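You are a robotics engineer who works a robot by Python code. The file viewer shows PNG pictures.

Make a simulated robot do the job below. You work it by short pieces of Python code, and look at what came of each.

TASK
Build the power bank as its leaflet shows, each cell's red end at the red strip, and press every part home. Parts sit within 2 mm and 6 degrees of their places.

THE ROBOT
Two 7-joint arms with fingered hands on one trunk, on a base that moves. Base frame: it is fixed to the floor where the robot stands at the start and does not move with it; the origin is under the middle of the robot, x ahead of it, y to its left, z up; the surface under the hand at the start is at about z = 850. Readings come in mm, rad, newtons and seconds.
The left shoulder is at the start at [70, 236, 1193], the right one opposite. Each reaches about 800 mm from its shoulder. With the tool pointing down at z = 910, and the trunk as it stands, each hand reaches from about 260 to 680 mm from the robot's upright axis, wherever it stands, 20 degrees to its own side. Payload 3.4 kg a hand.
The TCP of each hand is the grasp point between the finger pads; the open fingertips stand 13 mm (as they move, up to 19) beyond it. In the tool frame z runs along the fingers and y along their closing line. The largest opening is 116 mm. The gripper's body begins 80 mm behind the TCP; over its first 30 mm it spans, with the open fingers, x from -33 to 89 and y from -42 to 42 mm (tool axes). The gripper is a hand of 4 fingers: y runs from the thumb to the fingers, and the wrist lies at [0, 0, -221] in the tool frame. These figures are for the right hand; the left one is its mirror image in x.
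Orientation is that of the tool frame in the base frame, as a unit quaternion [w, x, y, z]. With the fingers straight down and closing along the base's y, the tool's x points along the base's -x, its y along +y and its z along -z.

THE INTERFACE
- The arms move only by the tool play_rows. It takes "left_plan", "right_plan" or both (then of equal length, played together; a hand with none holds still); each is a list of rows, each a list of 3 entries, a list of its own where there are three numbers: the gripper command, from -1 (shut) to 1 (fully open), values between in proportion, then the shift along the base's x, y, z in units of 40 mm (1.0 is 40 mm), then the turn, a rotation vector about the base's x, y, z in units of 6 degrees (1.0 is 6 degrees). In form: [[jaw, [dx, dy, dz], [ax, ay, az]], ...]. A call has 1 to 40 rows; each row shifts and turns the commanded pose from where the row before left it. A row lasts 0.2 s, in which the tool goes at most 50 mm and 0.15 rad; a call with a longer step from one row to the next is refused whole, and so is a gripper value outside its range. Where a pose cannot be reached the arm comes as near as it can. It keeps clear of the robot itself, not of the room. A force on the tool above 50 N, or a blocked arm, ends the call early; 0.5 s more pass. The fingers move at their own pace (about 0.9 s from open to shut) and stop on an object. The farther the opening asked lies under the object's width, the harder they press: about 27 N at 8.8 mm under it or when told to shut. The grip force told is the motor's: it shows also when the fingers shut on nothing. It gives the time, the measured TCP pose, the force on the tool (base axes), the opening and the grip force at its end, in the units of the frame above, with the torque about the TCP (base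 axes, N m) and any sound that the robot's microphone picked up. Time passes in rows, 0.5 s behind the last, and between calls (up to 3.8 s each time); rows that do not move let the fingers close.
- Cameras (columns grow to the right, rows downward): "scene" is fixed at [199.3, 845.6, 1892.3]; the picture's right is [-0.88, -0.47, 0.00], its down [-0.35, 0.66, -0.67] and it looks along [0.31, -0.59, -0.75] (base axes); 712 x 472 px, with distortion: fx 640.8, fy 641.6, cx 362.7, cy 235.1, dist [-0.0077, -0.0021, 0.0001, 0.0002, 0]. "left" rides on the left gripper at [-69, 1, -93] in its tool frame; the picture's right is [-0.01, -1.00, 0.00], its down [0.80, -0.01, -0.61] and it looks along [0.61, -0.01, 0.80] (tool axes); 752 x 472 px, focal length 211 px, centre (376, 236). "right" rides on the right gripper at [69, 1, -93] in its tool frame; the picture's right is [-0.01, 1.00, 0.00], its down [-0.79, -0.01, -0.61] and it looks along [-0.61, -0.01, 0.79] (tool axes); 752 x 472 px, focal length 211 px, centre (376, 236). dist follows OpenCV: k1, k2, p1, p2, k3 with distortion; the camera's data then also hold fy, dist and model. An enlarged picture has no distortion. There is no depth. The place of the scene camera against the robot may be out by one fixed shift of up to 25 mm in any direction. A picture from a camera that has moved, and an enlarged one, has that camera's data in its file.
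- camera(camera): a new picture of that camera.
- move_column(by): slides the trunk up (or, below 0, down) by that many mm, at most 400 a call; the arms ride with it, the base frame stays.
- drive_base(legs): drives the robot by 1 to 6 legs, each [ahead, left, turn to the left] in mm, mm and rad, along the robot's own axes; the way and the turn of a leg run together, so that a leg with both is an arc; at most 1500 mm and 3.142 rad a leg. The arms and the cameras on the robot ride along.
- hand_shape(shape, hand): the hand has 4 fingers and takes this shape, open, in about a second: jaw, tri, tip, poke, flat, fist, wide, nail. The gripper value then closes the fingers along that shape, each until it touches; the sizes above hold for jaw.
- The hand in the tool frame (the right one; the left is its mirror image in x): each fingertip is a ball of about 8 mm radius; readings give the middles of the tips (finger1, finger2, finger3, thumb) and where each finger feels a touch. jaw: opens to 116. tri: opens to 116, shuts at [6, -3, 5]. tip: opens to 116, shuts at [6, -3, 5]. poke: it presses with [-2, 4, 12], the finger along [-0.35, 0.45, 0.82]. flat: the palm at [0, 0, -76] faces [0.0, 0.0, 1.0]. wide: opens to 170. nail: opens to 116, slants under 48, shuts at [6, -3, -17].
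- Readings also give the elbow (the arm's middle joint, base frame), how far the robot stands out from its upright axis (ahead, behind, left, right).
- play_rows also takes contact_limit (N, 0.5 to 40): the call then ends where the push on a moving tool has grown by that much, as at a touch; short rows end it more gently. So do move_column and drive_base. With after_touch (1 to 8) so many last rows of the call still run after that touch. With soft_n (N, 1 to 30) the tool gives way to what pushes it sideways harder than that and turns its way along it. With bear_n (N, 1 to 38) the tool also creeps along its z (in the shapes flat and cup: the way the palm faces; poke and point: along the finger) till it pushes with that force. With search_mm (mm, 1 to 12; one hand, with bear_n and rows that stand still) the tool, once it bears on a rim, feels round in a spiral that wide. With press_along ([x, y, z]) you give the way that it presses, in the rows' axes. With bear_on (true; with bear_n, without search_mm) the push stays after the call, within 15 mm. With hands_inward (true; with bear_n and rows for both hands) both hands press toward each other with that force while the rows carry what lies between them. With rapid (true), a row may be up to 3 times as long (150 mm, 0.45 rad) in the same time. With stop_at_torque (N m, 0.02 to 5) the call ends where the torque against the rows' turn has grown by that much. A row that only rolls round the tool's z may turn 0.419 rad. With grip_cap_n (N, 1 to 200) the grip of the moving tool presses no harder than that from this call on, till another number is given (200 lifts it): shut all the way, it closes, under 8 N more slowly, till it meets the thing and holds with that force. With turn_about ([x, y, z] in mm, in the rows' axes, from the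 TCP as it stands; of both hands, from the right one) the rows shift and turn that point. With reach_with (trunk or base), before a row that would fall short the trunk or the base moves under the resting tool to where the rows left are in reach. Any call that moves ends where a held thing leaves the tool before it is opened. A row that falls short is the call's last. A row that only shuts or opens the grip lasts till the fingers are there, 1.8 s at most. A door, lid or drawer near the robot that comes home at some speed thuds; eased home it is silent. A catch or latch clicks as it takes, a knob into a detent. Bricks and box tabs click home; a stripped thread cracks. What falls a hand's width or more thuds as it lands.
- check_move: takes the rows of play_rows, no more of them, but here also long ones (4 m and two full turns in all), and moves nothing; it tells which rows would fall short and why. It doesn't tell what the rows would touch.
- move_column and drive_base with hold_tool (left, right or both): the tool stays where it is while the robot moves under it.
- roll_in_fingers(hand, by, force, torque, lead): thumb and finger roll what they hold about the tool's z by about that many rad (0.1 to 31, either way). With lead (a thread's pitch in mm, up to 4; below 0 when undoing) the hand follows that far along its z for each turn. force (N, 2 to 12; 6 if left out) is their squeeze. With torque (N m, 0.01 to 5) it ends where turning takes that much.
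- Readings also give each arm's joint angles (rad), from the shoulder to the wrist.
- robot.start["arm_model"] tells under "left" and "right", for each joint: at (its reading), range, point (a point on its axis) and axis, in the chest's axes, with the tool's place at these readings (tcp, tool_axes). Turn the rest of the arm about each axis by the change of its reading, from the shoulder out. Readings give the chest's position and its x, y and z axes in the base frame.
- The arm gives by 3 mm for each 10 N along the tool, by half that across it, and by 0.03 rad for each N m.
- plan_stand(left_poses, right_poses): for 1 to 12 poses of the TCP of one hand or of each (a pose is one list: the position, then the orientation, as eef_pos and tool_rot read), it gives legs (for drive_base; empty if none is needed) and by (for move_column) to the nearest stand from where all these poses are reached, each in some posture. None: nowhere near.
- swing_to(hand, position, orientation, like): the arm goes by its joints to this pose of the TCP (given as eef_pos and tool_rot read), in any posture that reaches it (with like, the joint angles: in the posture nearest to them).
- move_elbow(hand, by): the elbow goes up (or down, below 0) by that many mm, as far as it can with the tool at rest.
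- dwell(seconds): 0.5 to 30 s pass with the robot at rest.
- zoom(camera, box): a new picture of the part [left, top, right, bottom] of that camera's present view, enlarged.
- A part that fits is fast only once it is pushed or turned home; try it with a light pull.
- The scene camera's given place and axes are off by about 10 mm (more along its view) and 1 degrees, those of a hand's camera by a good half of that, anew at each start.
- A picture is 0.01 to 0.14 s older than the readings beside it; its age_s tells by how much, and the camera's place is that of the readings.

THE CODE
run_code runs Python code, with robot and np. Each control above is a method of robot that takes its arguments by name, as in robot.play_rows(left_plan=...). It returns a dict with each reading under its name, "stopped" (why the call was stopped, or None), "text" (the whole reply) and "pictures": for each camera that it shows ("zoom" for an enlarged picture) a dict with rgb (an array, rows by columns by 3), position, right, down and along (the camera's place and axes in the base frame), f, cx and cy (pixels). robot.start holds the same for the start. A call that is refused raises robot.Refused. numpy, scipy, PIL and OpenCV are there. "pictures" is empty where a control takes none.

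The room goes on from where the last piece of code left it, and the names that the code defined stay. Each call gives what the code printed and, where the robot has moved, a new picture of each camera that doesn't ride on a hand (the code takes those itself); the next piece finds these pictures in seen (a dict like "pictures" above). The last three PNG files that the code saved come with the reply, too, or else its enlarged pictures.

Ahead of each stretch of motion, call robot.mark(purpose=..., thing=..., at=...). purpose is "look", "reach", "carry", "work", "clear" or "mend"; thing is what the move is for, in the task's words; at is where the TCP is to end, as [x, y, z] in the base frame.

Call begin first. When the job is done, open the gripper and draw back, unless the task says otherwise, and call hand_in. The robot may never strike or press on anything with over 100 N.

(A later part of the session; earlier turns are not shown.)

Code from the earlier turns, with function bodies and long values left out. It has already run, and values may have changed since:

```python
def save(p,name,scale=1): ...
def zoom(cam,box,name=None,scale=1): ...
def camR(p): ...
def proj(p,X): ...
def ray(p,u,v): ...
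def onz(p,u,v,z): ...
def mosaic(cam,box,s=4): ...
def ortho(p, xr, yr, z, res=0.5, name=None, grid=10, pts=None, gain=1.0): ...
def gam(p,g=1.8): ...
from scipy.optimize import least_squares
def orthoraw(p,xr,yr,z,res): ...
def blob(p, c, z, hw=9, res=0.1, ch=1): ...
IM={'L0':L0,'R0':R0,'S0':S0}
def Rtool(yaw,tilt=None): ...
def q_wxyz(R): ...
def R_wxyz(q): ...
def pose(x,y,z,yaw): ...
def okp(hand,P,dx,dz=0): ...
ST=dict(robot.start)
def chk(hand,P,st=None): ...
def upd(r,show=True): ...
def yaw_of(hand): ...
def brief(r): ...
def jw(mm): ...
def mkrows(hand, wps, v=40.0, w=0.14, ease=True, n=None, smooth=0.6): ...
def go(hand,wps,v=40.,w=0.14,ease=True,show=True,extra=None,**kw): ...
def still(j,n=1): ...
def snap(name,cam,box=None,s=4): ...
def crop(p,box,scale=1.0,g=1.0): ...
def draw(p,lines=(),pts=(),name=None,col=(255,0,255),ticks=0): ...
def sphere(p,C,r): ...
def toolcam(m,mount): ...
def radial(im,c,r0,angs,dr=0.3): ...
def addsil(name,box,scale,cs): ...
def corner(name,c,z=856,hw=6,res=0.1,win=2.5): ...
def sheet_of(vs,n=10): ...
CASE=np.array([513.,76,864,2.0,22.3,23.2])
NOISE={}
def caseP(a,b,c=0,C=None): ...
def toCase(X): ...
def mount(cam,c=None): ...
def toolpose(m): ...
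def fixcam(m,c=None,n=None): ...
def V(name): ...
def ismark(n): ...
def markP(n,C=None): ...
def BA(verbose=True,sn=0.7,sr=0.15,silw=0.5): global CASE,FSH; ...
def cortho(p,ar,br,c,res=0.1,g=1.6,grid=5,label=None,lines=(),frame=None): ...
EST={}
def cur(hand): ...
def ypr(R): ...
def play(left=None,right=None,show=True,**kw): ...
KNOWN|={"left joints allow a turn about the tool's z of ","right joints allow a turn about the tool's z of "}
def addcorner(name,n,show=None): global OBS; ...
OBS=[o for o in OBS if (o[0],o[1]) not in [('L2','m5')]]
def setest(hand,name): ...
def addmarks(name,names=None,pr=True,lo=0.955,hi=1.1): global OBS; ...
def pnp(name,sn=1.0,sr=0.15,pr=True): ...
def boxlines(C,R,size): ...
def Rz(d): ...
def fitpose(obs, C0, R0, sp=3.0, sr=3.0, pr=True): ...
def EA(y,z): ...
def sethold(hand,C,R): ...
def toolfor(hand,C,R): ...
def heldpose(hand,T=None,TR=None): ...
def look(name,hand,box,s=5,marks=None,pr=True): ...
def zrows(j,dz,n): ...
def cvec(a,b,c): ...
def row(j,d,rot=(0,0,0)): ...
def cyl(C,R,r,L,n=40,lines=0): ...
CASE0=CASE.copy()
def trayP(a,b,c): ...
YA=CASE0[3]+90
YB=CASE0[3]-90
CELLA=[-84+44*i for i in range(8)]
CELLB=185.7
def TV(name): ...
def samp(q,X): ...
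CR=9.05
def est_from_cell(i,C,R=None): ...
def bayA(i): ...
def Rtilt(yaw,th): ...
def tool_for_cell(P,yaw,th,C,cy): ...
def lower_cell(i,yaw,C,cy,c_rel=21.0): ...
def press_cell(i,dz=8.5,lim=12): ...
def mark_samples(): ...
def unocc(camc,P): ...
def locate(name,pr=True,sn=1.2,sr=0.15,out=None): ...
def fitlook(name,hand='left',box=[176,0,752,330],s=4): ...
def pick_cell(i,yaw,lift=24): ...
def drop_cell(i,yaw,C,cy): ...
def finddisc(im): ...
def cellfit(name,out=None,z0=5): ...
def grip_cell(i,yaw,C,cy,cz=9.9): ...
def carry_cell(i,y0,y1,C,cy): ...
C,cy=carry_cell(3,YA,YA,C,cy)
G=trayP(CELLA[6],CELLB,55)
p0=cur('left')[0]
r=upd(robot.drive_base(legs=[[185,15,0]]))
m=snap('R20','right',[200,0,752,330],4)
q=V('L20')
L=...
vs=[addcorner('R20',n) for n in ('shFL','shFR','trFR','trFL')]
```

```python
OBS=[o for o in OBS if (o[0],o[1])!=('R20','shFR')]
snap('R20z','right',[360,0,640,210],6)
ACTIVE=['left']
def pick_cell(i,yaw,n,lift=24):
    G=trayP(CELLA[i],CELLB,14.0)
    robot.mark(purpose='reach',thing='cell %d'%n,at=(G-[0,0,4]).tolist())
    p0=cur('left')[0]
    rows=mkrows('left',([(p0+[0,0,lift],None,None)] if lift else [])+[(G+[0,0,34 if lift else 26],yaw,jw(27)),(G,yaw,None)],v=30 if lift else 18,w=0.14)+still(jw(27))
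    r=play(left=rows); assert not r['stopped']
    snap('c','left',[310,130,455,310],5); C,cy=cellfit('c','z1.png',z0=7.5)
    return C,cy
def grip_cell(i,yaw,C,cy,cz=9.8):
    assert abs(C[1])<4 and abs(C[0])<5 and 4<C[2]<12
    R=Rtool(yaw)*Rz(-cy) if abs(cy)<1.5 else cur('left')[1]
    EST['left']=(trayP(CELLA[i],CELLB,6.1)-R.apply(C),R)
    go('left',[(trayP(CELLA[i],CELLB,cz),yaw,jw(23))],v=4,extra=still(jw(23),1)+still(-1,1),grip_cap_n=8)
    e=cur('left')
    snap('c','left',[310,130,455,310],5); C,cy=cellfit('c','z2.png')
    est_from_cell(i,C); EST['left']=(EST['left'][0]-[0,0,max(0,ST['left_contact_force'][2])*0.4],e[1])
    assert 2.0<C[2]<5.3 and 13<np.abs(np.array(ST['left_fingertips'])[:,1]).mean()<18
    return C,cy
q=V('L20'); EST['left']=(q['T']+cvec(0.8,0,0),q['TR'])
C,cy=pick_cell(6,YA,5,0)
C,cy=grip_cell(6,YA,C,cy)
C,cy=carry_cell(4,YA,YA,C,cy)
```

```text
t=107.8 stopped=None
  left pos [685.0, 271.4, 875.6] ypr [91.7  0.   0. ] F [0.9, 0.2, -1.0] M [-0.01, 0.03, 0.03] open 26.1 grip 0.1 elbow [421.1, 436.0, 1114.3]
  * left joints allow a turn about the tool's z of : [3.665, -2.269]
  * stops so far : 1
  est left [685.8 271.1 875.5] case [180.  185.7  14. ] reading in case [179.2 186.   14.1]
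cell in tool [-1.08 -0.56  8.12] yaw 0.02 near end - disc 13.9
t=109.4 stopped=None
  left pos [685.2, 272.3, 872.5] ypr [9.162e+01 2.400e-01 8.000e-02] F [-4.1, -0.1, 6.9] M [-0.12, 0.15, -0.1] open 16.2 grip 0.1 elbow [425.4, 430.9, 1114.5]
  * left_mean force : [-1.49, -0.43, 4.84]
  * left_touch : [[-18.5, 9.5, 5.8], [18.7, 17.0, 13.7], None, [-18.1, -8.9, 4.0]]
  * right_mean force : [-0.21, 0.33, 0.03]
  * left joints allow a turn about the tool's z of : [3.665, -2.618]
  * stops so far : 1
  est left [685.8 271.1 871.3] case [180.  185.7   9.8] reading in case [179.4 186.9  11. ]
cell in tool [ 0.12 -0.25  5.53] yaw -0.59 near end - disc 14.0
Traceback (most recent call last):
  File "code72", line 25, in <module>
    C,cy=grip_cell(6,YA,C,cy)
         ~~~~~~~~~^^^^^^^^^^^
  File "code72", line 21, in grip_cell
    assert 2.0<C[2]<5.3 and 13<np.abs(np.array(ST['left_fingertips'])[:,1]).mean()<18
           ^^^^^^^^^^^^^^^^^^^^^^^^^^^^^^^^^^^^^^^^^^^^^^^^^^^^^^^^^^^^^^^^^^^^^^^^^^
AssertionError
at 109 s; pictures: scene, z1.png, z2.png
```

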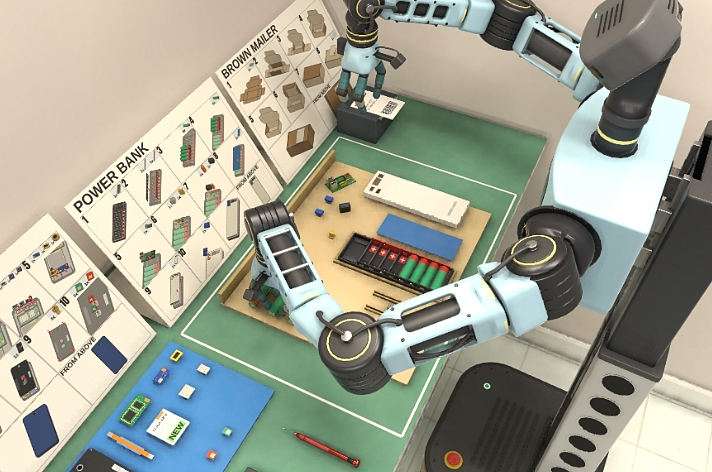

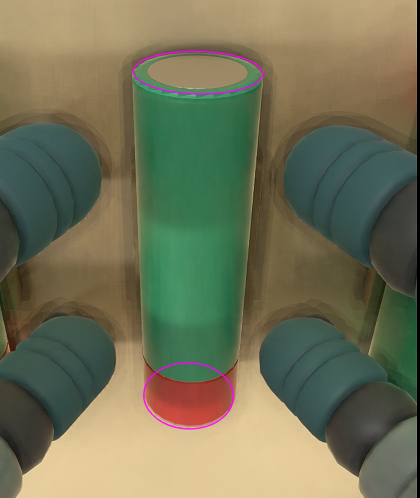

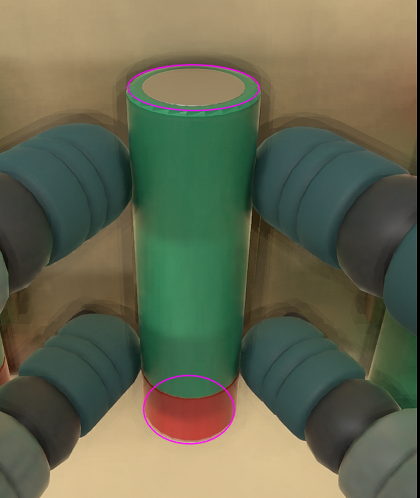

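```python
print(ST['left_fingertips'])
r=play(left=[row(-1,(0,0,1.4))]+still(-1,2),grip_cap_n=8); print(ST['left_fingertips'])
snap('c','left',[310,130,455,310],5); C,cy=cellfit('c','z2.png')
```

```text
[[-19.3, 16.2, 4.1], [19.2, 16.3, 7.1], [19.0, -16.7, 5.1], [-17.5, -15.1, 3.8]]
t=110.6 stopped=None
  left pos [685.7, 271.2, 873.3] ypr [9.162e+01 8.000e-02 8.000e-02] F [-1.0, -0.2, 3.3] M [-0.06, 0.04, -0.01] open 15.0 grip 7.6 elbow [425.4, 430.9, 1114.5]
  * left_mean force : [-2.96, -0.15, 4.66]
  * left_touch : [[-19.2, 8.4, 4.5], [17.8, 10.2, 8.0], [18.8, -10.3, 4.4], [-18.0, -9.3, 3.8]]
  * right_mean force : [-0.26, 0.14, -0.1]
  * left joints allow a turn about the tool's z of : [3.665, -2.618]
  * stops so far : 1
  est left [685.5 271.2 871.7] case [179.8 185.8  10.3] reading in case [179.9 185.8  11.8]
[[-18.8, 14.9, 4.5], [18.7, 13.3, 5.2], [19.4, -16.4, 4.9], [-17.9, -15.5, 3.4]]
cell in tool [-0.1  -0.44  5.01] yaw -1.68 near end - disc 14.0
at 111 s; pictures: scene, z2.png
```

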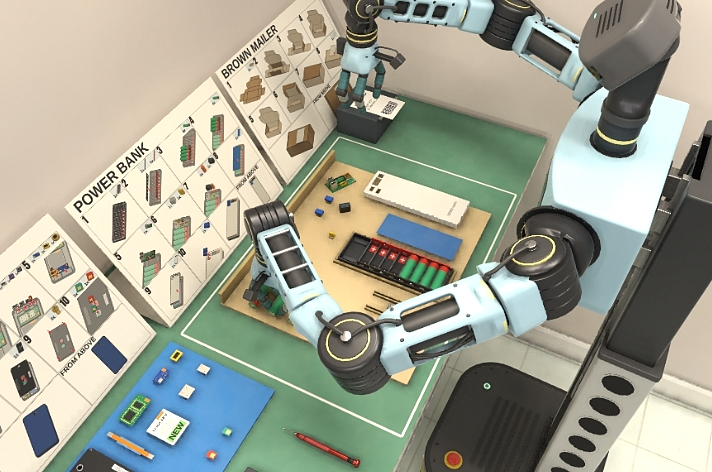

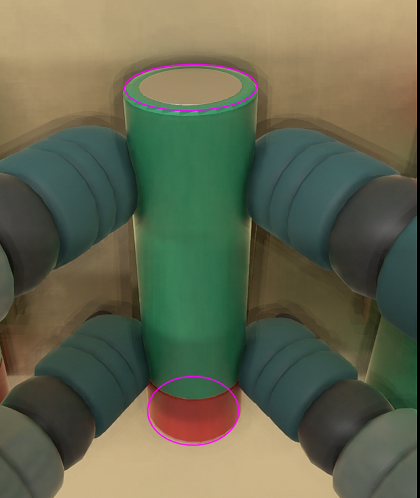

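```python
KNOWN|={'stops so far'}
est_from_cell(6,C); EST['left']=(EST['left'][0]-[0,0,0.8],EST['left'][1])
C,cy=carry_cell(4,YA,YA,C,cy*0.5)
```

```text
t=114.1 stopped=None
  left pos [527.5, 80.3, 899.5] ypr [9.115e+01 1.000e-02 1.511e+01] F [-0.1, -0.4, -2.0] M [0.0, -0.04, 0.02] open 14.9 grip 8.3 elbow [464.4, 361.7, 1087.4]
  * left_touch : [[-18.8, 10.3, 3.5], [18.7, 7.8, 4.3], [19.8, -10.1, 3.5], [-18.3, -8.4, 4.3]]
  * left joints allow a turn about the tool's z of : [4.189, -1.745]
  est left [527.1  79.9 900.9] case [15.  -0.1 39.4] reading in case [15.4  0.3 38. ]
H4 edges a/b 48 25 of 73 vision [16.48 -0.15 37.72] [9.097e+01 4.000e-02 1.517e+01] camdata [16.65  0.3  36.35] reading [15.4   0.31 38.03]
cell in tool [-0.03 -0.44  5.06] yaw -1.86 near end - disc 14.0
cell in case [15.58 -0.12 32.71]
at 114 s; pictures: scene, l.png, z3.png
```

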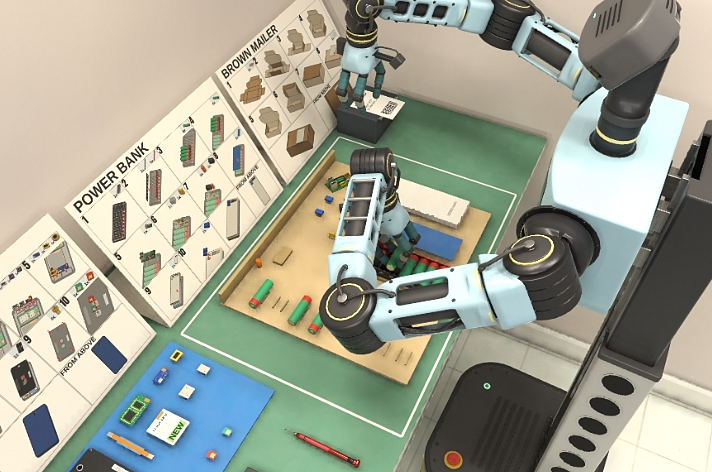

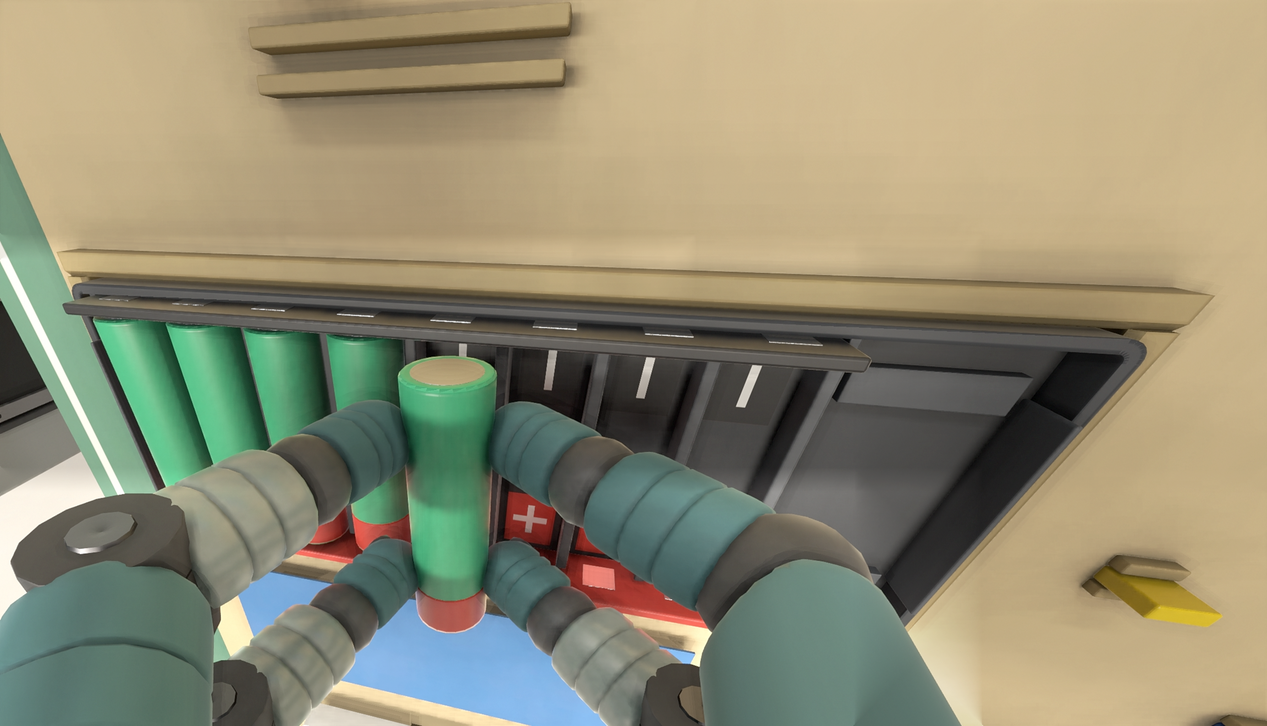

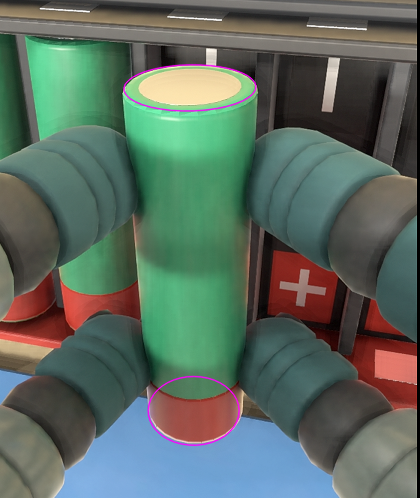

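```python
assert drop_cell(4,YA,C,cy)
r=press_cell(4,9.5); FILLED=5
assert 'snap' in str(r.get('heard'))
C,cy=pick_cell(5,YA,6)
C,cy=grip_cell(5,YA,C,cy,10.4)
C,cy=carry_cell(5,YA,YA,C,cy)
```

```text
t=115.5 stopped=None
  left pos [527.0, 81.3, 890.4] ypr [90.47  0.51 14.86] F [0.1, -0.5, -0.5] M [0.01, 0.01, -0.01] open 14.9 grip 7.8 elbow [460.7, 365.3, 1084.0]
  * left_touch : [[-19.1, 10.2, 4.0], [18.0, 8.1, 5.2], [18.5, -10.3, 4.4], [-19.2, -9.1, 4.6]]
  * left joints allow a turn about the tool's z of : [4.189, -1.745]
  est left [527.1  80.  887.5] case [15. -0. 26.] reading in case [14.9  1.3 28.9]
t=116.6 stopped=None
  left pos [526.9, 81.2, 890.5] ypr [90.5   0.67 14.87] F [0.1, 0.1, -0.4] M [-0.01, 0.01, 0.02] open 23.4 grip 0.1 elbow [460.7, 365.3, 1084.0]
  * left_mean force : [-0.14, -0.24, -0.2]
  * right_mean force : [-0.39, -0.09, 0.22]
  * left joints allow a turn about the tool's z of : [4.189, -1.745]
  est left [527.1  80.  887.5] case [15. -0. 26.] reading in case [14.8  1.2 29. ]
t=118.3 stopped=None
  left pos [528.6, 80.8, 887.3] ypr [90.6   0.82 14.72] F [0.5, 0.2, 5.6] M [-0.04, 0.02, 0.12] open 0.0 grip 5.1 elbow [458.9, 362.2, 1082.3]
  * left_touch : [[-19.9, 4.7, 10.2], [17.1, 5.4, 10.8], [20.0, -5.1, 11.9], None]
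  * left joints allow a turn about the tool's z of : [4.189, -1.745]
  * heard : snap
  est left [528.6  80.8 887.3] case [16.5  0.8 25.8] reading in case [16.5  0.8 25.8]
t=121.0 stopped=None
  left pos [639.2, 271.9, 877.5] ypr [ 9.178e+01  2.400e-01 -8.000e-02] F [-0.1, 0.1, 0.2] M [0.01, -0.03, 0.01] open 26.0 grip 0.1 elbow [393.9, 457.9, 1118.7]
  * left joints allow a turn about the tool's z of : [3.665, -2.269]
  est left [639.2 271.9 877.5] case [133.5 188.1  16. ] reading in case [133.5 188.1  16. ]
cell in tool [ 1.42 -0.85  9.21] yaw 0.14 near end - disc 13.7
t=122.7 stopped=None
  left pos [641.2, 270.0, 872.4] ypr [91.78  0.16  0.  ] F [-1.5, 0.3, 5.4] M [0.06, 0.12, 0.02] open 14.1 grip 0.2 elbow [398.4, 457.6, 1117.3]
  * left_mean force : [-0.83, 0.4, 3.26]
  * left_touch : [[-18.9, 17.4, 14.1], [18.5, 8.2, 5.3], None, [-17.5, -10.9, 4.3]]
  * right_mean force : [0.04, 0.14, 0.03]
  * left joints allow a turn about the tool's z of : [3.665, -2.269]
  est left [641.8 269.6 871.9] case [136.  185.7  10.4] reading in case [135.4 186.1  10.9]
cell in tool [-0.59 -0.65  5.77] yaw -0.47 near end - disc 13.9
Traceback (most recent call last):
  File "code75", line 6, in <module>
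    C,cy=grip_cell(5,YA,C,cy,10.4)
         ~~~~~~~~~^^^^^^^^^^^^^^^^
  File "code72", line 21, in grip_cell
    assert 2.0<C[2]<5.3 and 13<np.abs(np.array(ST['left_fingertips'])[:,1]).mean()<18
           ^^^^^^^^^^^^^^^^^^^^^^^^^^^^^^^^^^^^^^^^^^^^^^^^^^^^^^^^^^^^^^^^^^^^^^^^^^
AssertionError
at 123 s; pictures: scene, l.png, z1.png, z2.png
```

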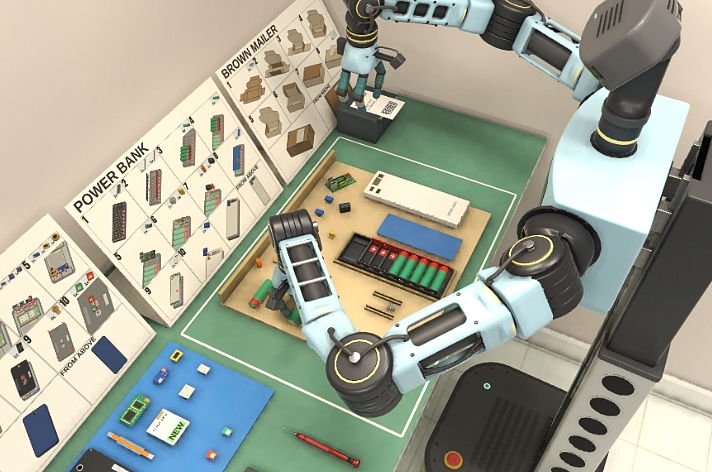

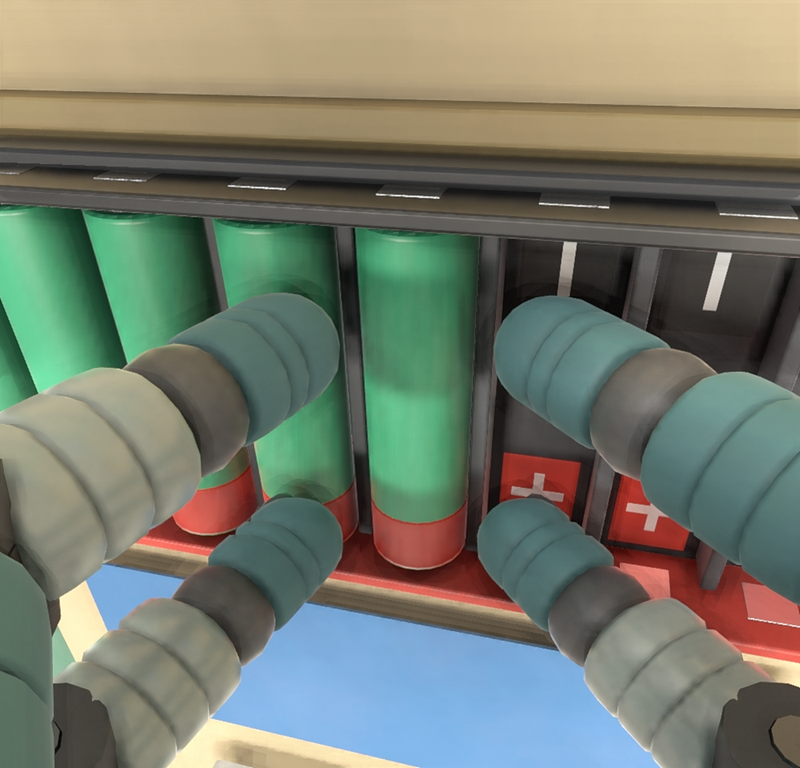

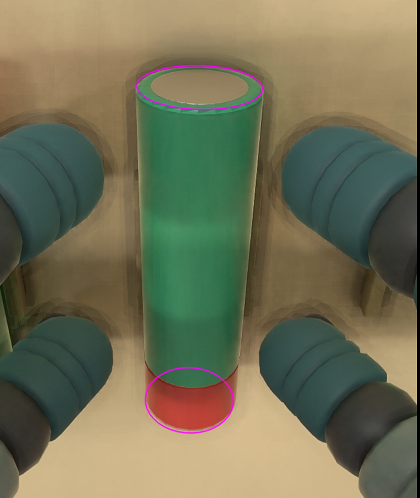

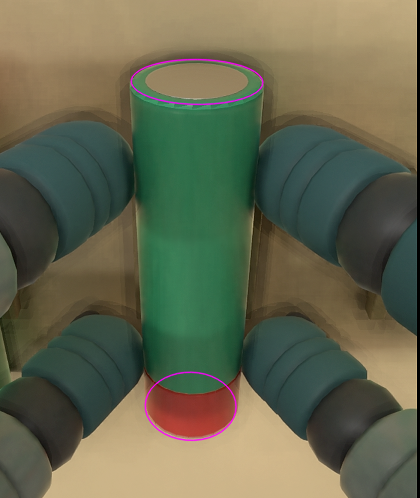

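```python
r=play(left=[row(-1,(0,0,0.7))]+still(-1,2),grip_cap_n=8); print(ST['left_fingertips'])
snap('c','left',[310,130,455,310],5); C,cy=cellfit('c','z2.png')
assert C[2]<5.4 and ST['left_grip_force']>6
est_from_cell(5,C); EST['left']=(EST['left'][0]-[0,0,0.5],EST['left'][1])
C,cy=carry_cell(5,YA,YA,C,cy)
```

```text
t=123.4 stopped=None
  left pos [641.8, 269.3, 872.0] ypr [ 9.178e+01  2.400e-01 -8.000e-02] F [-1.3, -0.1, 0.4] M [0.0, 0.04, 0.03] open 13.9 grip 8.0 elbow [398.4, 457.6, 1117.3]
  * left_mean force : [-1.66, 0.22, 0.72]
  * left_touch : [[-18.8, 8.3, 5.5], [18.2, 8.3, 5.2], [18.8, -9.8, 4.5], [-18.9, -8.8, 4.1]]
  * right_mean force : [0.21, 0.25, 0.37]
  * left joints allow a turn about the tool's z of : [3.665, -2.269]
  est left [641.2 269.  871.9] case [135.4 185.1  10.4] reading in case [136.  185.4  10.5]
[[-19.3, 14.5, 4.8], [18.7, 13.4, 4.7], [19.2, -15.7, 4.0], [-18.1, -15.0, 4.1]]
cell in tool [-0.47 -0.5   5.3 ] yaw -0.79 near end - disc 14.1
t=126.7 stopped=None
  left pos [549.6, 79.6, 902.3] ypr [91.11  0.35 14.79] F [-0.1, -0.4, -0.2] M [0.02, 0.01, 0.02] open 14.0 grip 8.4 elbow [468.6, 353.8, 1091.0]
  * left_touch : [[-19.6, 8.9, 5.8], [18.3, 8.1, 5.1], [18.3, -9.9, 4.3], [-17.9, -10.0, 4.1]]
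  * left joints allow a turn about the tool's z of : [4.189, -1.745]
  est left [549.3  80.3 901.2] case [37.1 -0.5 39.7] reading in case [37.5 -1.1 40.8]
H5 edges a/b 46 22 of 68 vision [38.38 -1.53 40.39] [91.21  0.44 14.94] camdata [36.88 -0.87 40.56] reading [37.46 -1.13 40.83]
cell in tool [-0.34 -0.63  5.36] yaw -0.92 near end - disc 14.0
cell in case [37.61 -1.21 35.05]
at 127 s; pictures: scene, z2.png, l.png, z3.png
```

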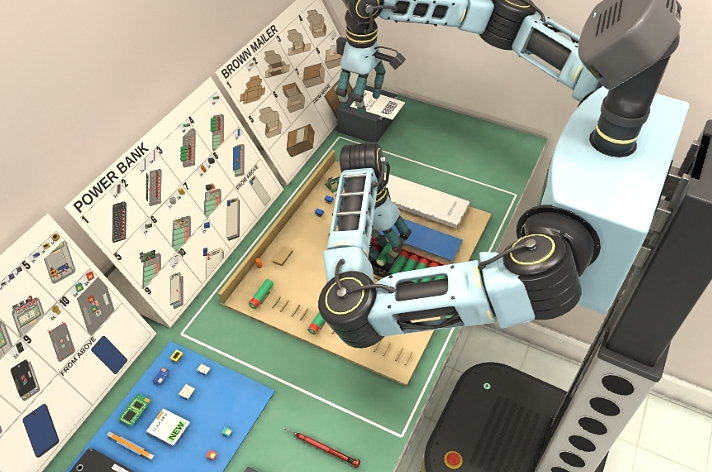

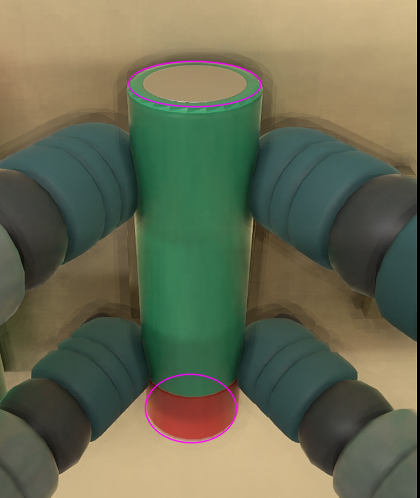

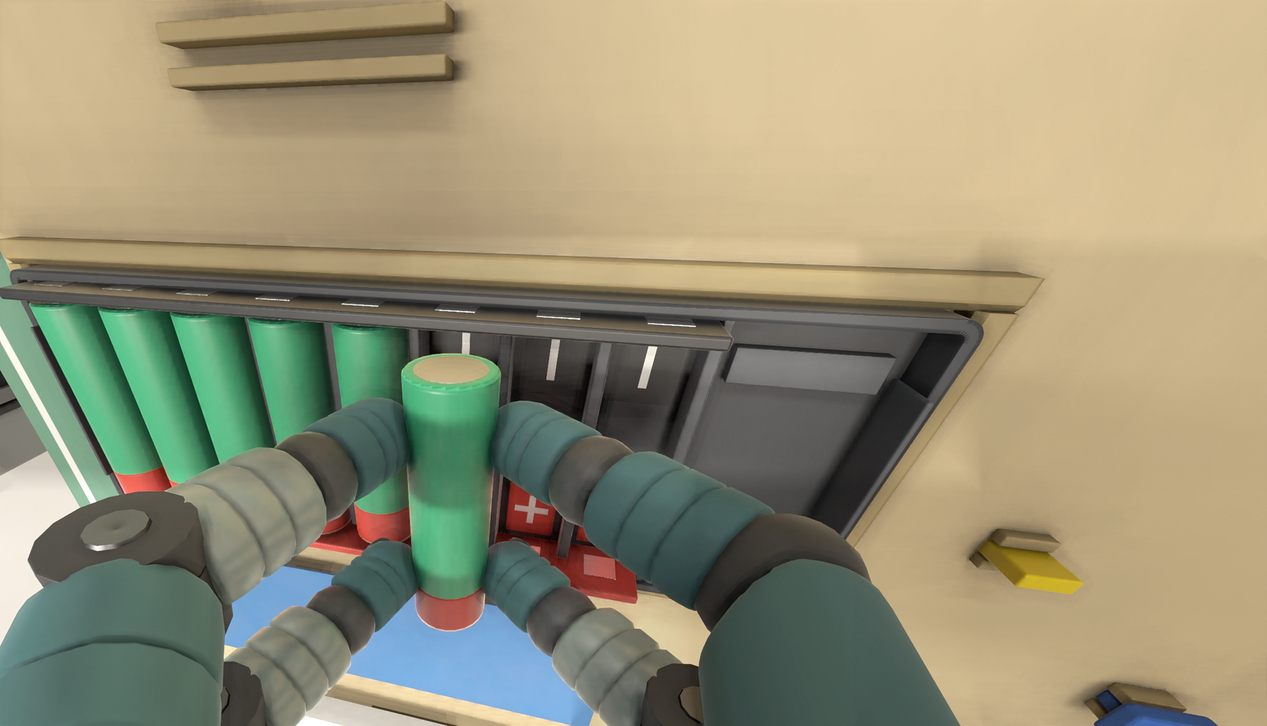

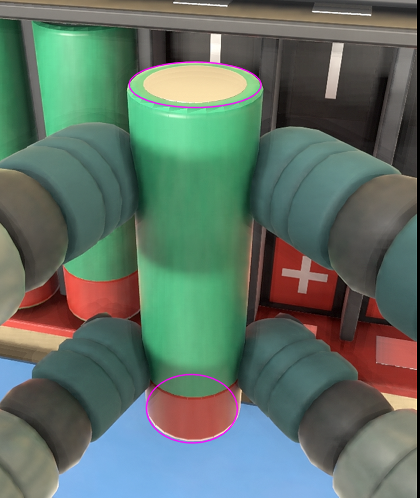

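```python
def grip_cell(i,yaw,C,cy,cz=10.5):
    assert abs(C[1])<4 and abs(C[0])<5 and 4<C[2]<12
    R=Rtool(yaw)*Rz(-cy) if abs(cy)<1.5 else cur('left')[1]
    EST['left']=(trayP(CELLA[i],CELLB,6.1)-R.apply(C),R)
    go('left',[(trayP(CELLA[i],CELLB,cz),yaw,jw(22))],v=4,extra=still(jw(22),1)+still(-1,3),grip_cap_n=8)
    e=cur('left')
    snap('c','left',[310,130,455,310],5); C,cy=cellfit('c','z2.png')
    est_from_cell(i,C); EST['left']=(EST['left'][0]-[0,0,max(0,ST['left_contact_force'][2])*0.4],e[1])
    assert 2.0<C[2]<5.45 and 13<np.abs(np.array(ST['left_fingertips'])[:,1]).mean()<18 and ST['left_grip_force']>6
    return C,cy
assert drop_cell(5,YA,C,cy)
r=press_cell(5,10); FILLED=6
assert 'snap' in str(r.get('heard'))
C,cy=pick_cell(7,YA,7)
C,cy=grip_cell(7,YA,C,cy)
C,cy=carry_cell(6,YA,YB,C,cy)
```

```text
t=128.4 stopped=None
  left pos [548.8, 81.2, 888.1] ypr [90.72  0.48 14.88] F [-0.5, 1.4, -0.9] M [0.0, 0.0, 0.06] open 14.0 grip 7.7 elbow [467.2, 356.7, 1087.8]
  * left_touch : [[-19.4, 9.3, 4.9], [18.3, 8.0, 5.5], [19.0, -10.4, 4.2], [-18.9, -9.9, 4.3]]
  * left joints allow a turn about the tool's z of : [4.189, -1.745]
  est left [549.2  80.4 887.8] case [37.  -0.3 26.3] reading in case [36.7  0.5 26.6]
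t=129.7 stopped=None
  left pos [549.0, 80.7, 888.0] ypr [90.72  0.48 14.88] F [0.8, 0.7, 0.1] M [-0.05, 0.01, -0.02] open 23.0 grip 0.1 elbow [463.9, 354.7, 1087.0]
  * left_mean force : [-0.36, 0.1, -0.25]
  * right_mean force : [0.05, 0.02, -0.11]
  * left joints allow a turn about the tool's z of : [4.189, -1.745]
  est left [549.2  80.4 887.8] case [37.  -0.3 26.3] reading in case [36.9 -0.  26.5]
t=131.4 stopped=None
  left pos [550.6, 81.2, 888.3] ypr [90.89  0.54 14.96] F [0.7, 0.4, 8.5] M [-0.03, 0.04, -0.01] open 0.0 grip 5.1 elbow [463.9, 354.7, 1087.0]
  * left_touch : [[-20.1, 6.2, 10.1], [15.7, 6.0, 11.4], [21.1, -4.7, 10.9], [-16.0, -4.2, 11.5]]
  * left joints allow a turn about the tool's z of : [4.189, -1.745]
  * heard : snap
  est left [550.6  81.2 888.3] case [38.5  0.4 26.8] reading in case [38.5  0.4 26.8]
t=134.5 stopped=None
  left pos [727.9, 274.0, 875.7] ypr [91.62  0.16 -0.16] F [-0.5, -0.1, 0.0] M [0.01, -0.01, 0.02] open 26.6 grip 0.0 elbow [451.5, 405.5, 1117.8]
  * left joints allow a turn about the tool's z of : [3.491, -2.443]
  est left [729.8 272.6 875.5] case [224.  185.7  14. ] reading in case [222.2 187.2  14.2]
cell in tool [ 0.01 -0.6   8.65] yaw -0.09 near end + disc 7.8
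t=136.7 stopped=None
  left pos [731.0, 272.8, 870.5] ypr [ 9.211e+01  8.000e-02 -8.000e-02] F [-1.1, -0.1, 0.6] M [-0.01, 0.03, 0.01] open 15.3 grip 7.9 elbow [450.9, 399.7, 1117.5]
  * left_mean force : [0.12, 0.03, 1.48]
  * left_touch : [[-18.8, 9.9, 4.4], [17.7, 10.6, 4.9], [19.0, -9.1, 5.1], [-17.4, -9.7, 4.9]]
  * right_mean force : [-0.11, -0.01, -0.11]
  * left joints allow a turn about the tool's z of : [3.491, -2.443]
  est left [729.8 272.6 872. ] case [224.  185.7  10.5] reading in case [225.2 185.9   9. ]
cell in tool [-0.42  0.6   4.33] yaw -0.04 near end + disc 8.0
t=143.0 stopped=None
  left pos [572.3, 82.6, 899.8] ypr [-8.796e+01  3.000e-02 -1.537e+01] F [0.2, -0.4, -0.3] M [0.03, 0.03, -0.02] open 14.8 grip 8.1 elbow [478.8, 352.3, 1109.2]
  * left_touch : [[-19.4, 8.8, 3.4], [18.9, 9.0, 3.7], [19.2, -8.7, 4.5], [-18.1, -9.4, 5.4]]
  * left joints allow a turn about the tool's z of : [1.047, -4.887]
  est left [571.1  81.9 900.3] case [59.   0.4 38.8] reading in case [60.2  1.1 38.3]
H6 edges a/b 32 23 of 55 vision [60.14  1.06 38.39] [-8.799e+01  5.000e-02 -1.544e+01] camdata [59.02  0.84 38.45] reading [60.25  1.11 38.33]
cell in tool [-0.7   0.13  3.94] yaw 0.07 near end + disc 8.1
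cell in case [59.21  0.36 34.57]
at 143 s; pictures: scene, z2.png, l.png, z3.png
```

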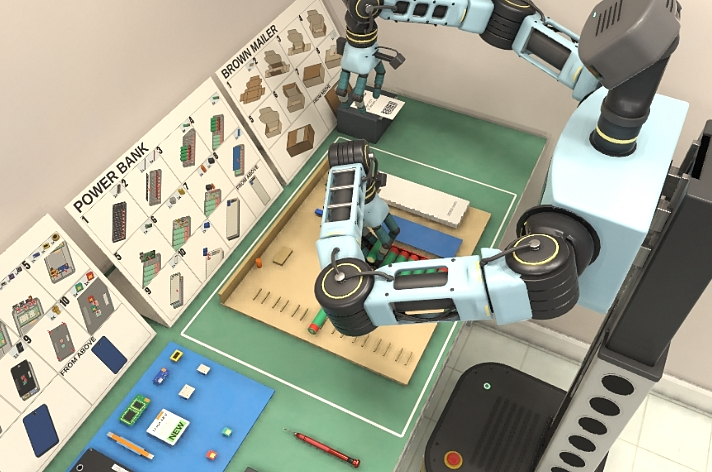

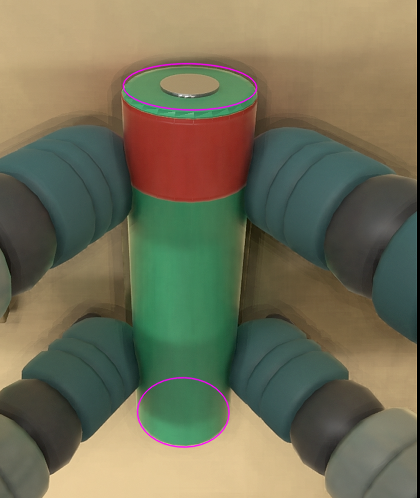

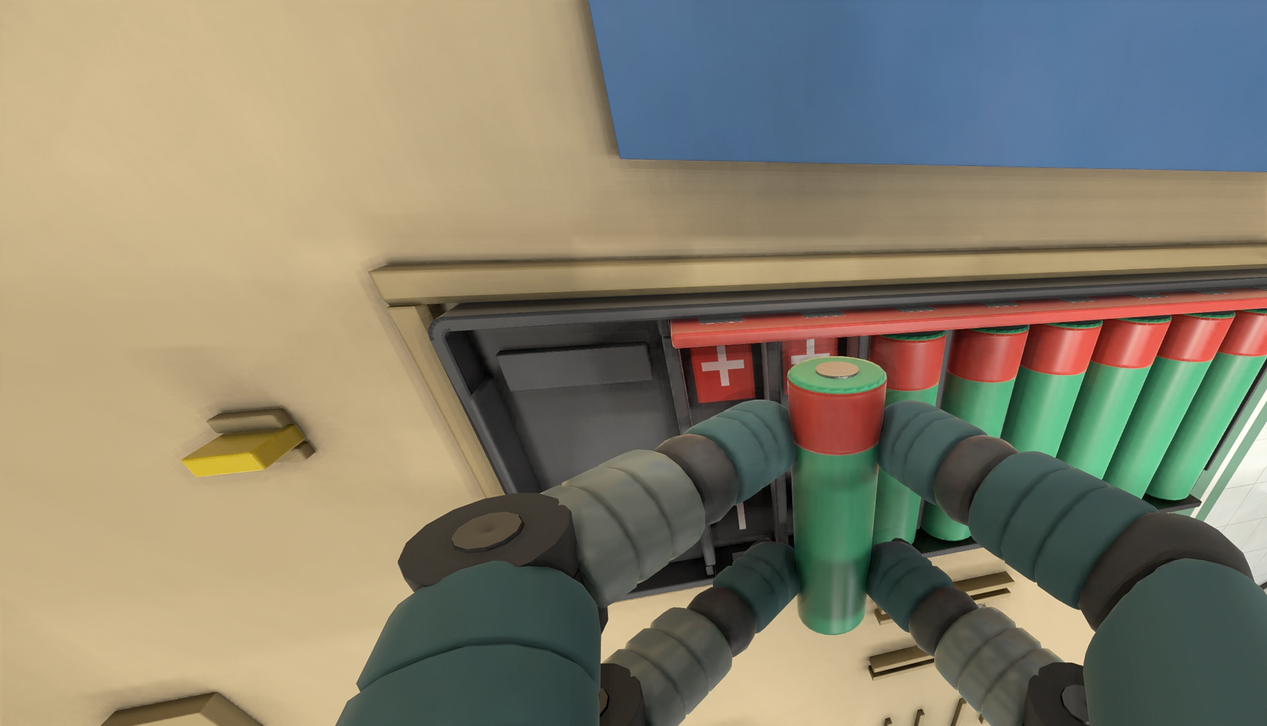

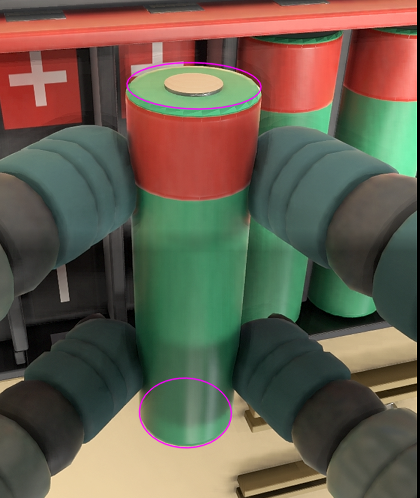

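```python
assert drop_cell(6,YB,C,cy)
r=press_cell(6,10); FILLED=7
assert 'snap' in str(r.get('heard'))
C,cy=pick_cell(4,YB,8)
C,cy=grip_cell(4,YB,C,cy)
C,cy=carry_cell(7,YB,YA,C,cy)
```

```text
t=144.5 stopped=None
  left pos [570.7, 82.9, 885.3] ypr [-87.77  -0.2  -14.79] F [-0.1, 0.7, -0.2] M [0.0, 0.02, 0.01] open 14.8 grip 8.0 elbow [474.5, 350.5, 1108.2]
  * left_touch : [[-19.2, 9.2, 3.9], [18.5, 8.9, 4.1], [19.0, -9.3, 3.9], [-19.2, -8.4, 5.5]]
  * left joints allow a turn about the tool's z of : [1.047, -5.061]
  est left [571.4  82.2 886.3] case [59.3  0.7 24.8] reading in case [58.7  1.5 23.8]
t=145.5 stopped=None
  left pos [572.3, 83.2, 887.2] ypr [-87.77  -0.2  -14.79] F [0.3, -0.2, -0.3] M [0.02, 0.01, -0.02] open 21.0 grip 0.1 elbow [475.0, 350.3, 1108.8]
  * left_mean force : [0.31, 0.05, -0.21]
  * right_mean force : [0.05, 0.22, -0.28]
  * left joints allow a turn about the tool's z of : [1.047, -5.061]
  est left [571.4  82.2 886.3] case [59.3  0.7 24.8] reading in case [60.3  1.7 25.7]
t=147.4 stopped=None
  left pos [571.5, 82.1, 886.3] ypr [-87.86  -0.13 -14.72] F [0.5, -0.5, 7.9] M [0.06, 0.01, 0.0] open 2.1 grip 4.4 elbow [474.0, 350.7, 1108.6]
  * left_touch : [[-18.5, 5.5, 9.6], [18.7, 5.5, 10.8], [18.6, -6.2, 10.7], [-18.6, -5.4, 9.8]]
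  * left joints allow a turn about the tool's z of : [1.047, -5.061]
  * heard : snap
  est left [572.   81.5 883. ] case [59.9 -0.  21.5] reading in case [59.4  0.6 24.8]
t=149.9 stopped=None
  left pos [598.4, 269.4, 876.6] ypr [-8.822e+01 -3.200e-01 -1.000e-02] F [0.0, 0.6, -0.5] M [-0.02, 0.02, 0.02] open 27.7 grip 0.0 elbow [373.1, 477.3, 1137.5]
  * left joints allow a turn about the tool's z of : [0.698, -5.236]
  est left [597.8 268.2 875.5] case [ 92.  185.7  14. ] reading in case [ 92.6 186.9  15.1]
cell in tool [-0.5   0.2   8.61] yaw -0.02 near end - disc 13.7
t=151.9 stopped=None
  left pos [597.7, 269.0, 871.3] ypr [-8.822e+01 -3.200e-01 -1.000e-02] F [0.7, -0.6, 0.8] M [0.03, 0.01, 0.01] open 15.5 grip 8.0 elbow [375.3, 477.9, 1132.8]
  * left_mean force : [0.42, 0.07, 1.09]
  * left_touch : [[-18.6, 9.5, 4.4], [18.6, 10.4, 4.3], [18.9, -8.9, 5.7], [-18.9, -7.7, 4.1]]
  * right_mean force : [0.14, 0.01, -0.05]
  * left joints allow a turn about the tool's z of : [0.698, -5.236]
  est left [597.8 268.2 872. ] case [ 92.  185.7  10.5] reading in case [ 91.9 186.5   9.8]
cell in tool [0.74 0.63 4.04] yaw -0.71 near end - disc 14.2
t=158.3 stopped=None
  left pos [594.1, 83.1, 900.2] ypr [91.02  0.27 15.2 ] F [-1.0, -0.5, 0.3] M [0.02, 0.0, -0.02] open 15.3 grip 7.4 elbow [480.9, 340.4, 1108.9]
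  * left_touch : [[-19.3, 9.0, 3.8], [19.4, 8.1, 4.3], [19.0, -8.6, 3.1], [-18.2, -8.5, 5.4]]
  * left joints allow a turn about the tool's z of : [4.014, -1.92]
  est left [594.3  83.  899.7] case [82.3  0.7 38.2] reading in case [82.1  0.9 38.7]
too few 4
cell in tool [0.52 0.25 3.48] yaw -0.44 near end - disc 13.9
at 158 s; pictures: scene, z2.png, l.png, z3.png
```

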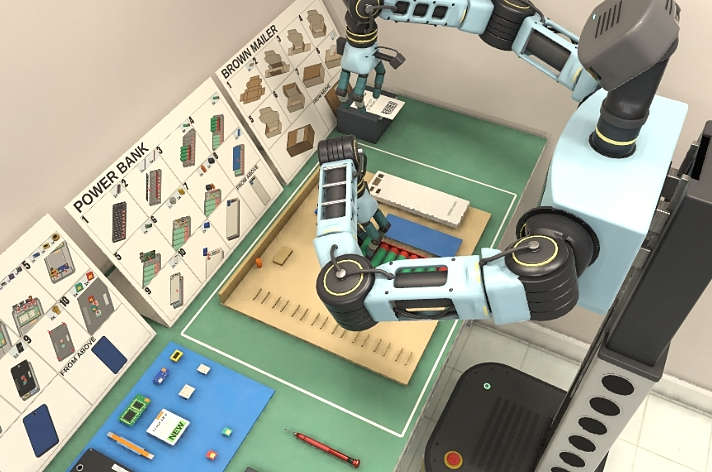

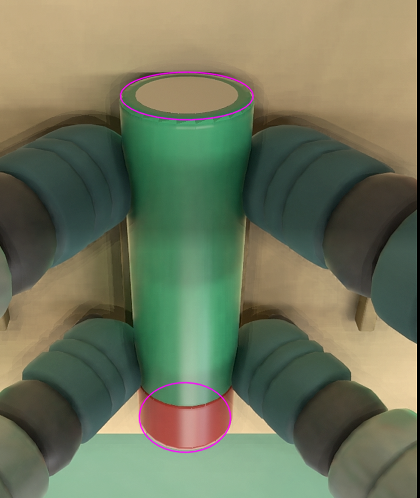

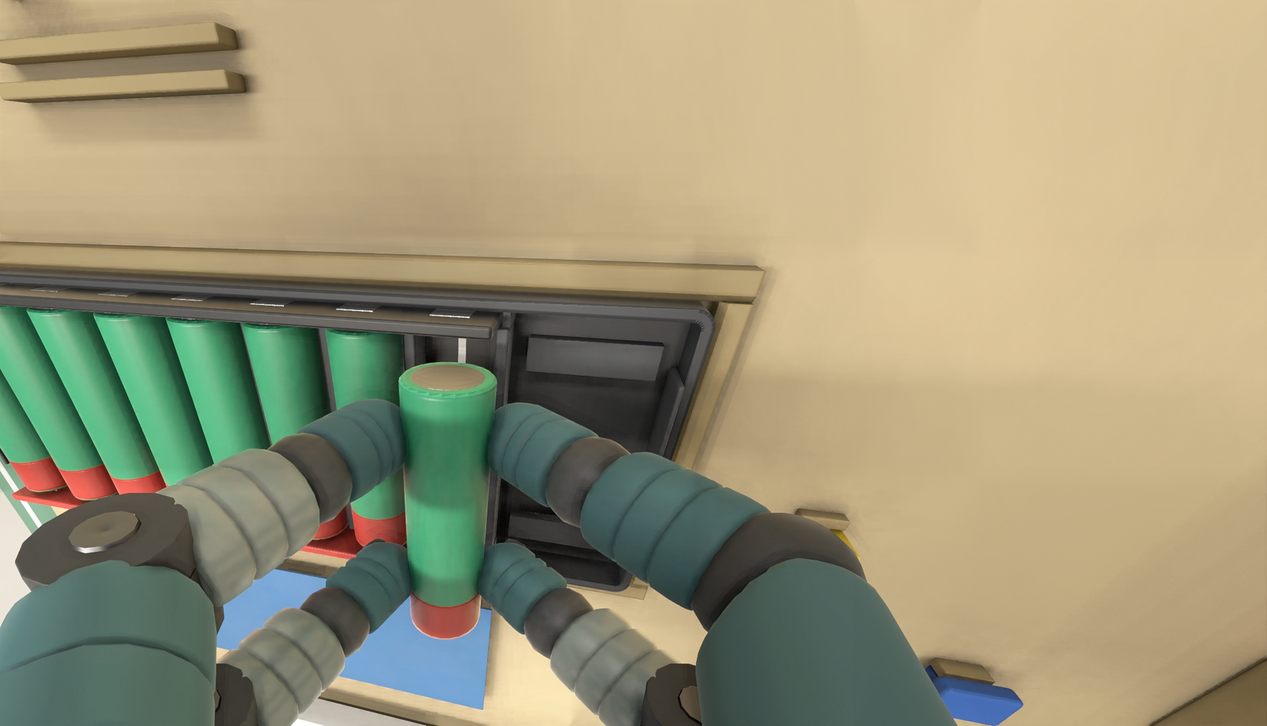

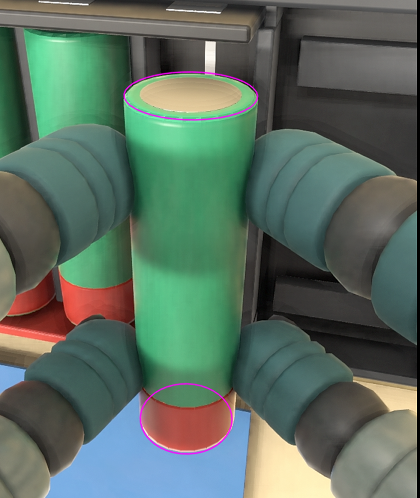

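```python
for k in ('H4','H5','H6','H7','R3','R20z'): print(k,np.round(toCase(V(k)['position']),1))
save(np.vstack([np.hstack([cortho(V(k),[80,140],[-50,50],c,0.15,g=2.0,label=k+' c=%g'%c) for c in (3,10.1)]) for k in ('H5','H6','R3')]),'z1.png')
```

```text
H4 [ 35.7  62.3 116.8]
H5 [ 57.   61.6 119.1]
H6 [ 84.9 -61.7 115.7]
H7 [102.6  62.9 116. ]
R3 [ -29.4 -206.6  315.9]
R20z [ 136.6 -201.6  315.6]
at 158 s; pictures: z1.png
```

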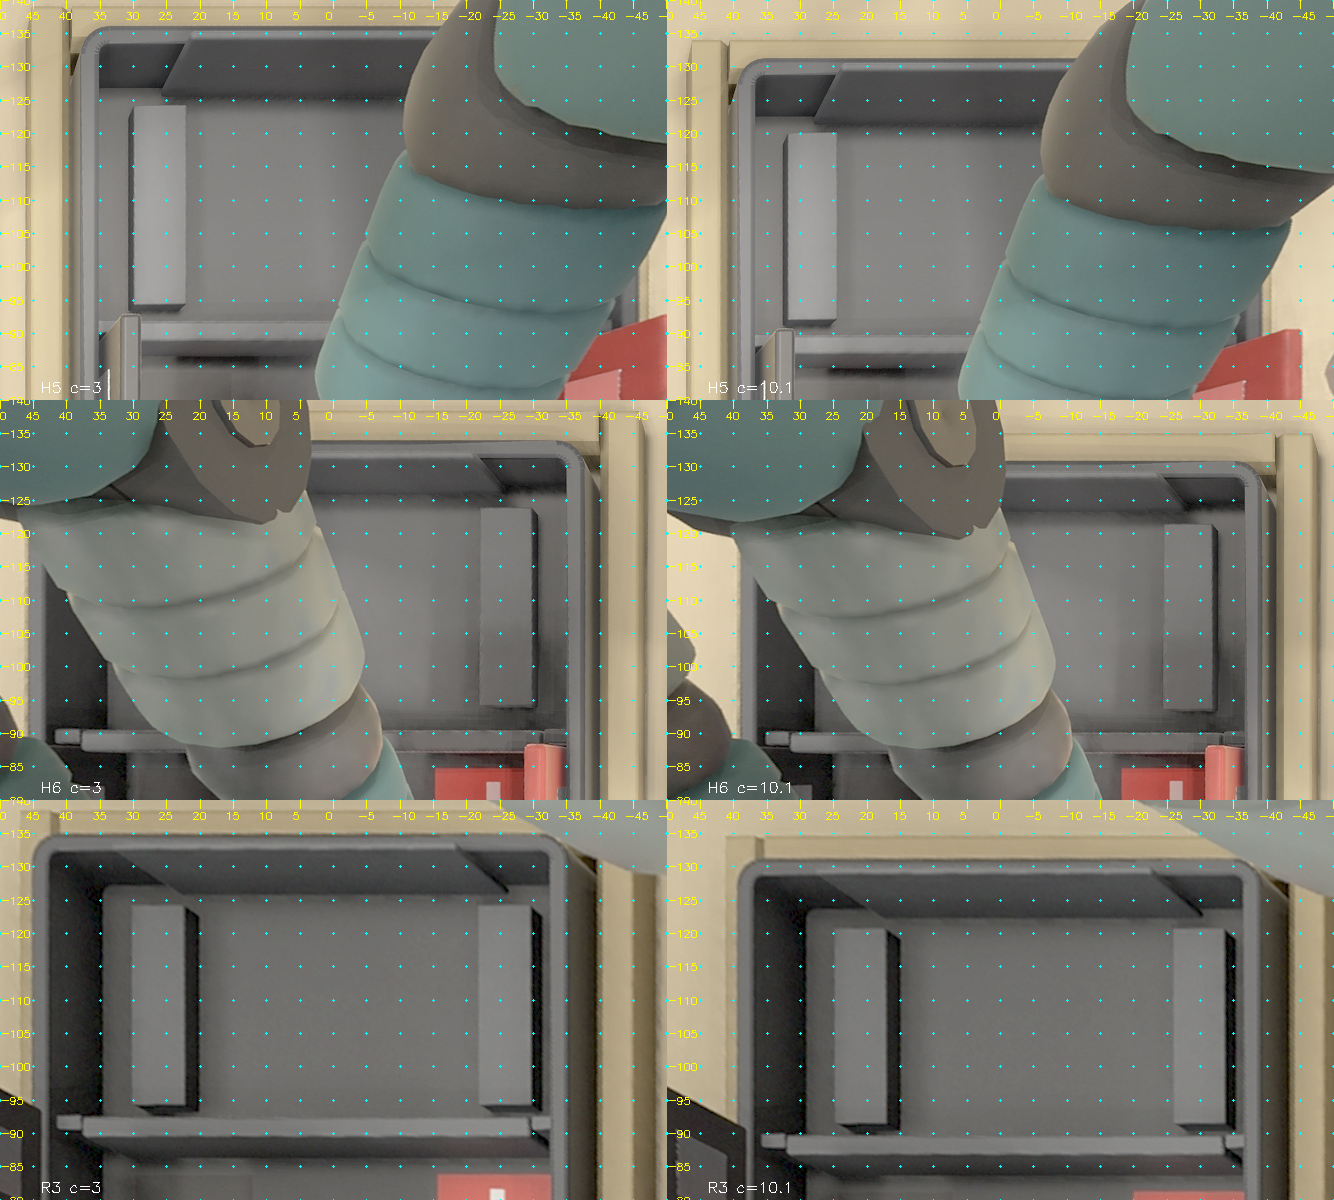

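```python
def rect(a0,a1,b0,b1): return [(a0,b0),(a1,b0),(a1,b1),(a0,b1),(a0,b0)]
SUP=[rect(94.2,124.2,22.1,29.9),rect(94.2,124.2,-29.9,-22.1)]
STR=[rect(-87.65,87.65,33.5,36),rect(-87.65,87.65,-36,-33.5)]
WALL=[rect(-94,128.7,-36.7,36.7),rect(-96.5,131.2,-39.2,39.2)]
def manual(name,obs,sn=1.5,sr=0.15,frame=None):
    # obs: (c, seen(a,b), true(a,b) with None for a free coordinate), read from orthos of the present V(name)
    m=IM[name]; q0=V(name); U=np.array([proj(q0,caseP(s[0],s[1],c)) for c,s,t in obs])
    dirs=np.c_[(U[:,0]-q0['cx'])/q0['f'],(U[:,1]-q0['cy'])/q0['f'],np.ones(len(U))]
    def f(n,det=False):
        q=fixcam(m,n=n); D=dirs@camR(q); r=[]
        for (c,s,t),d in zip(obs,D):
            X=toCase(q['position']+d*(CASE[2]+c-q['position'][2])/d[2])
            r+=[X[k]-t[k] for k in (0,1) if t[k] is not None]
        if det: return np.array(r)
        return np.r_[np.array(r)/0.15,n[:3]/sn,n[3:]/sr]
    n=least_squares(f,NOISE.get(name,np.zeros(6)),loss='soft_l1').x; NOISE[name]=n; q=V(name)
    print(name,'res',np.round(f(n,1),2),'vision',np.round(toCase(q['T']),2),np.round(ypr(q['TR']),2),'camdata',np.round(toCase(toolpose(m)[0]),2),'reading',np.round(toCase(m['tcp']),2))
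    return q
q=V('H7')
save(np.hstack([cortho(q,[40,140],[-45,45],3,0.14,g=2.0,label='c=3',lines=SUP),cortho(q,[40,140],[-45,45],20,0.14,g=2.0,label='c=20',lines=STR)]),'z1.png')
```

```text
at 158 s; pictures: z1.png
```

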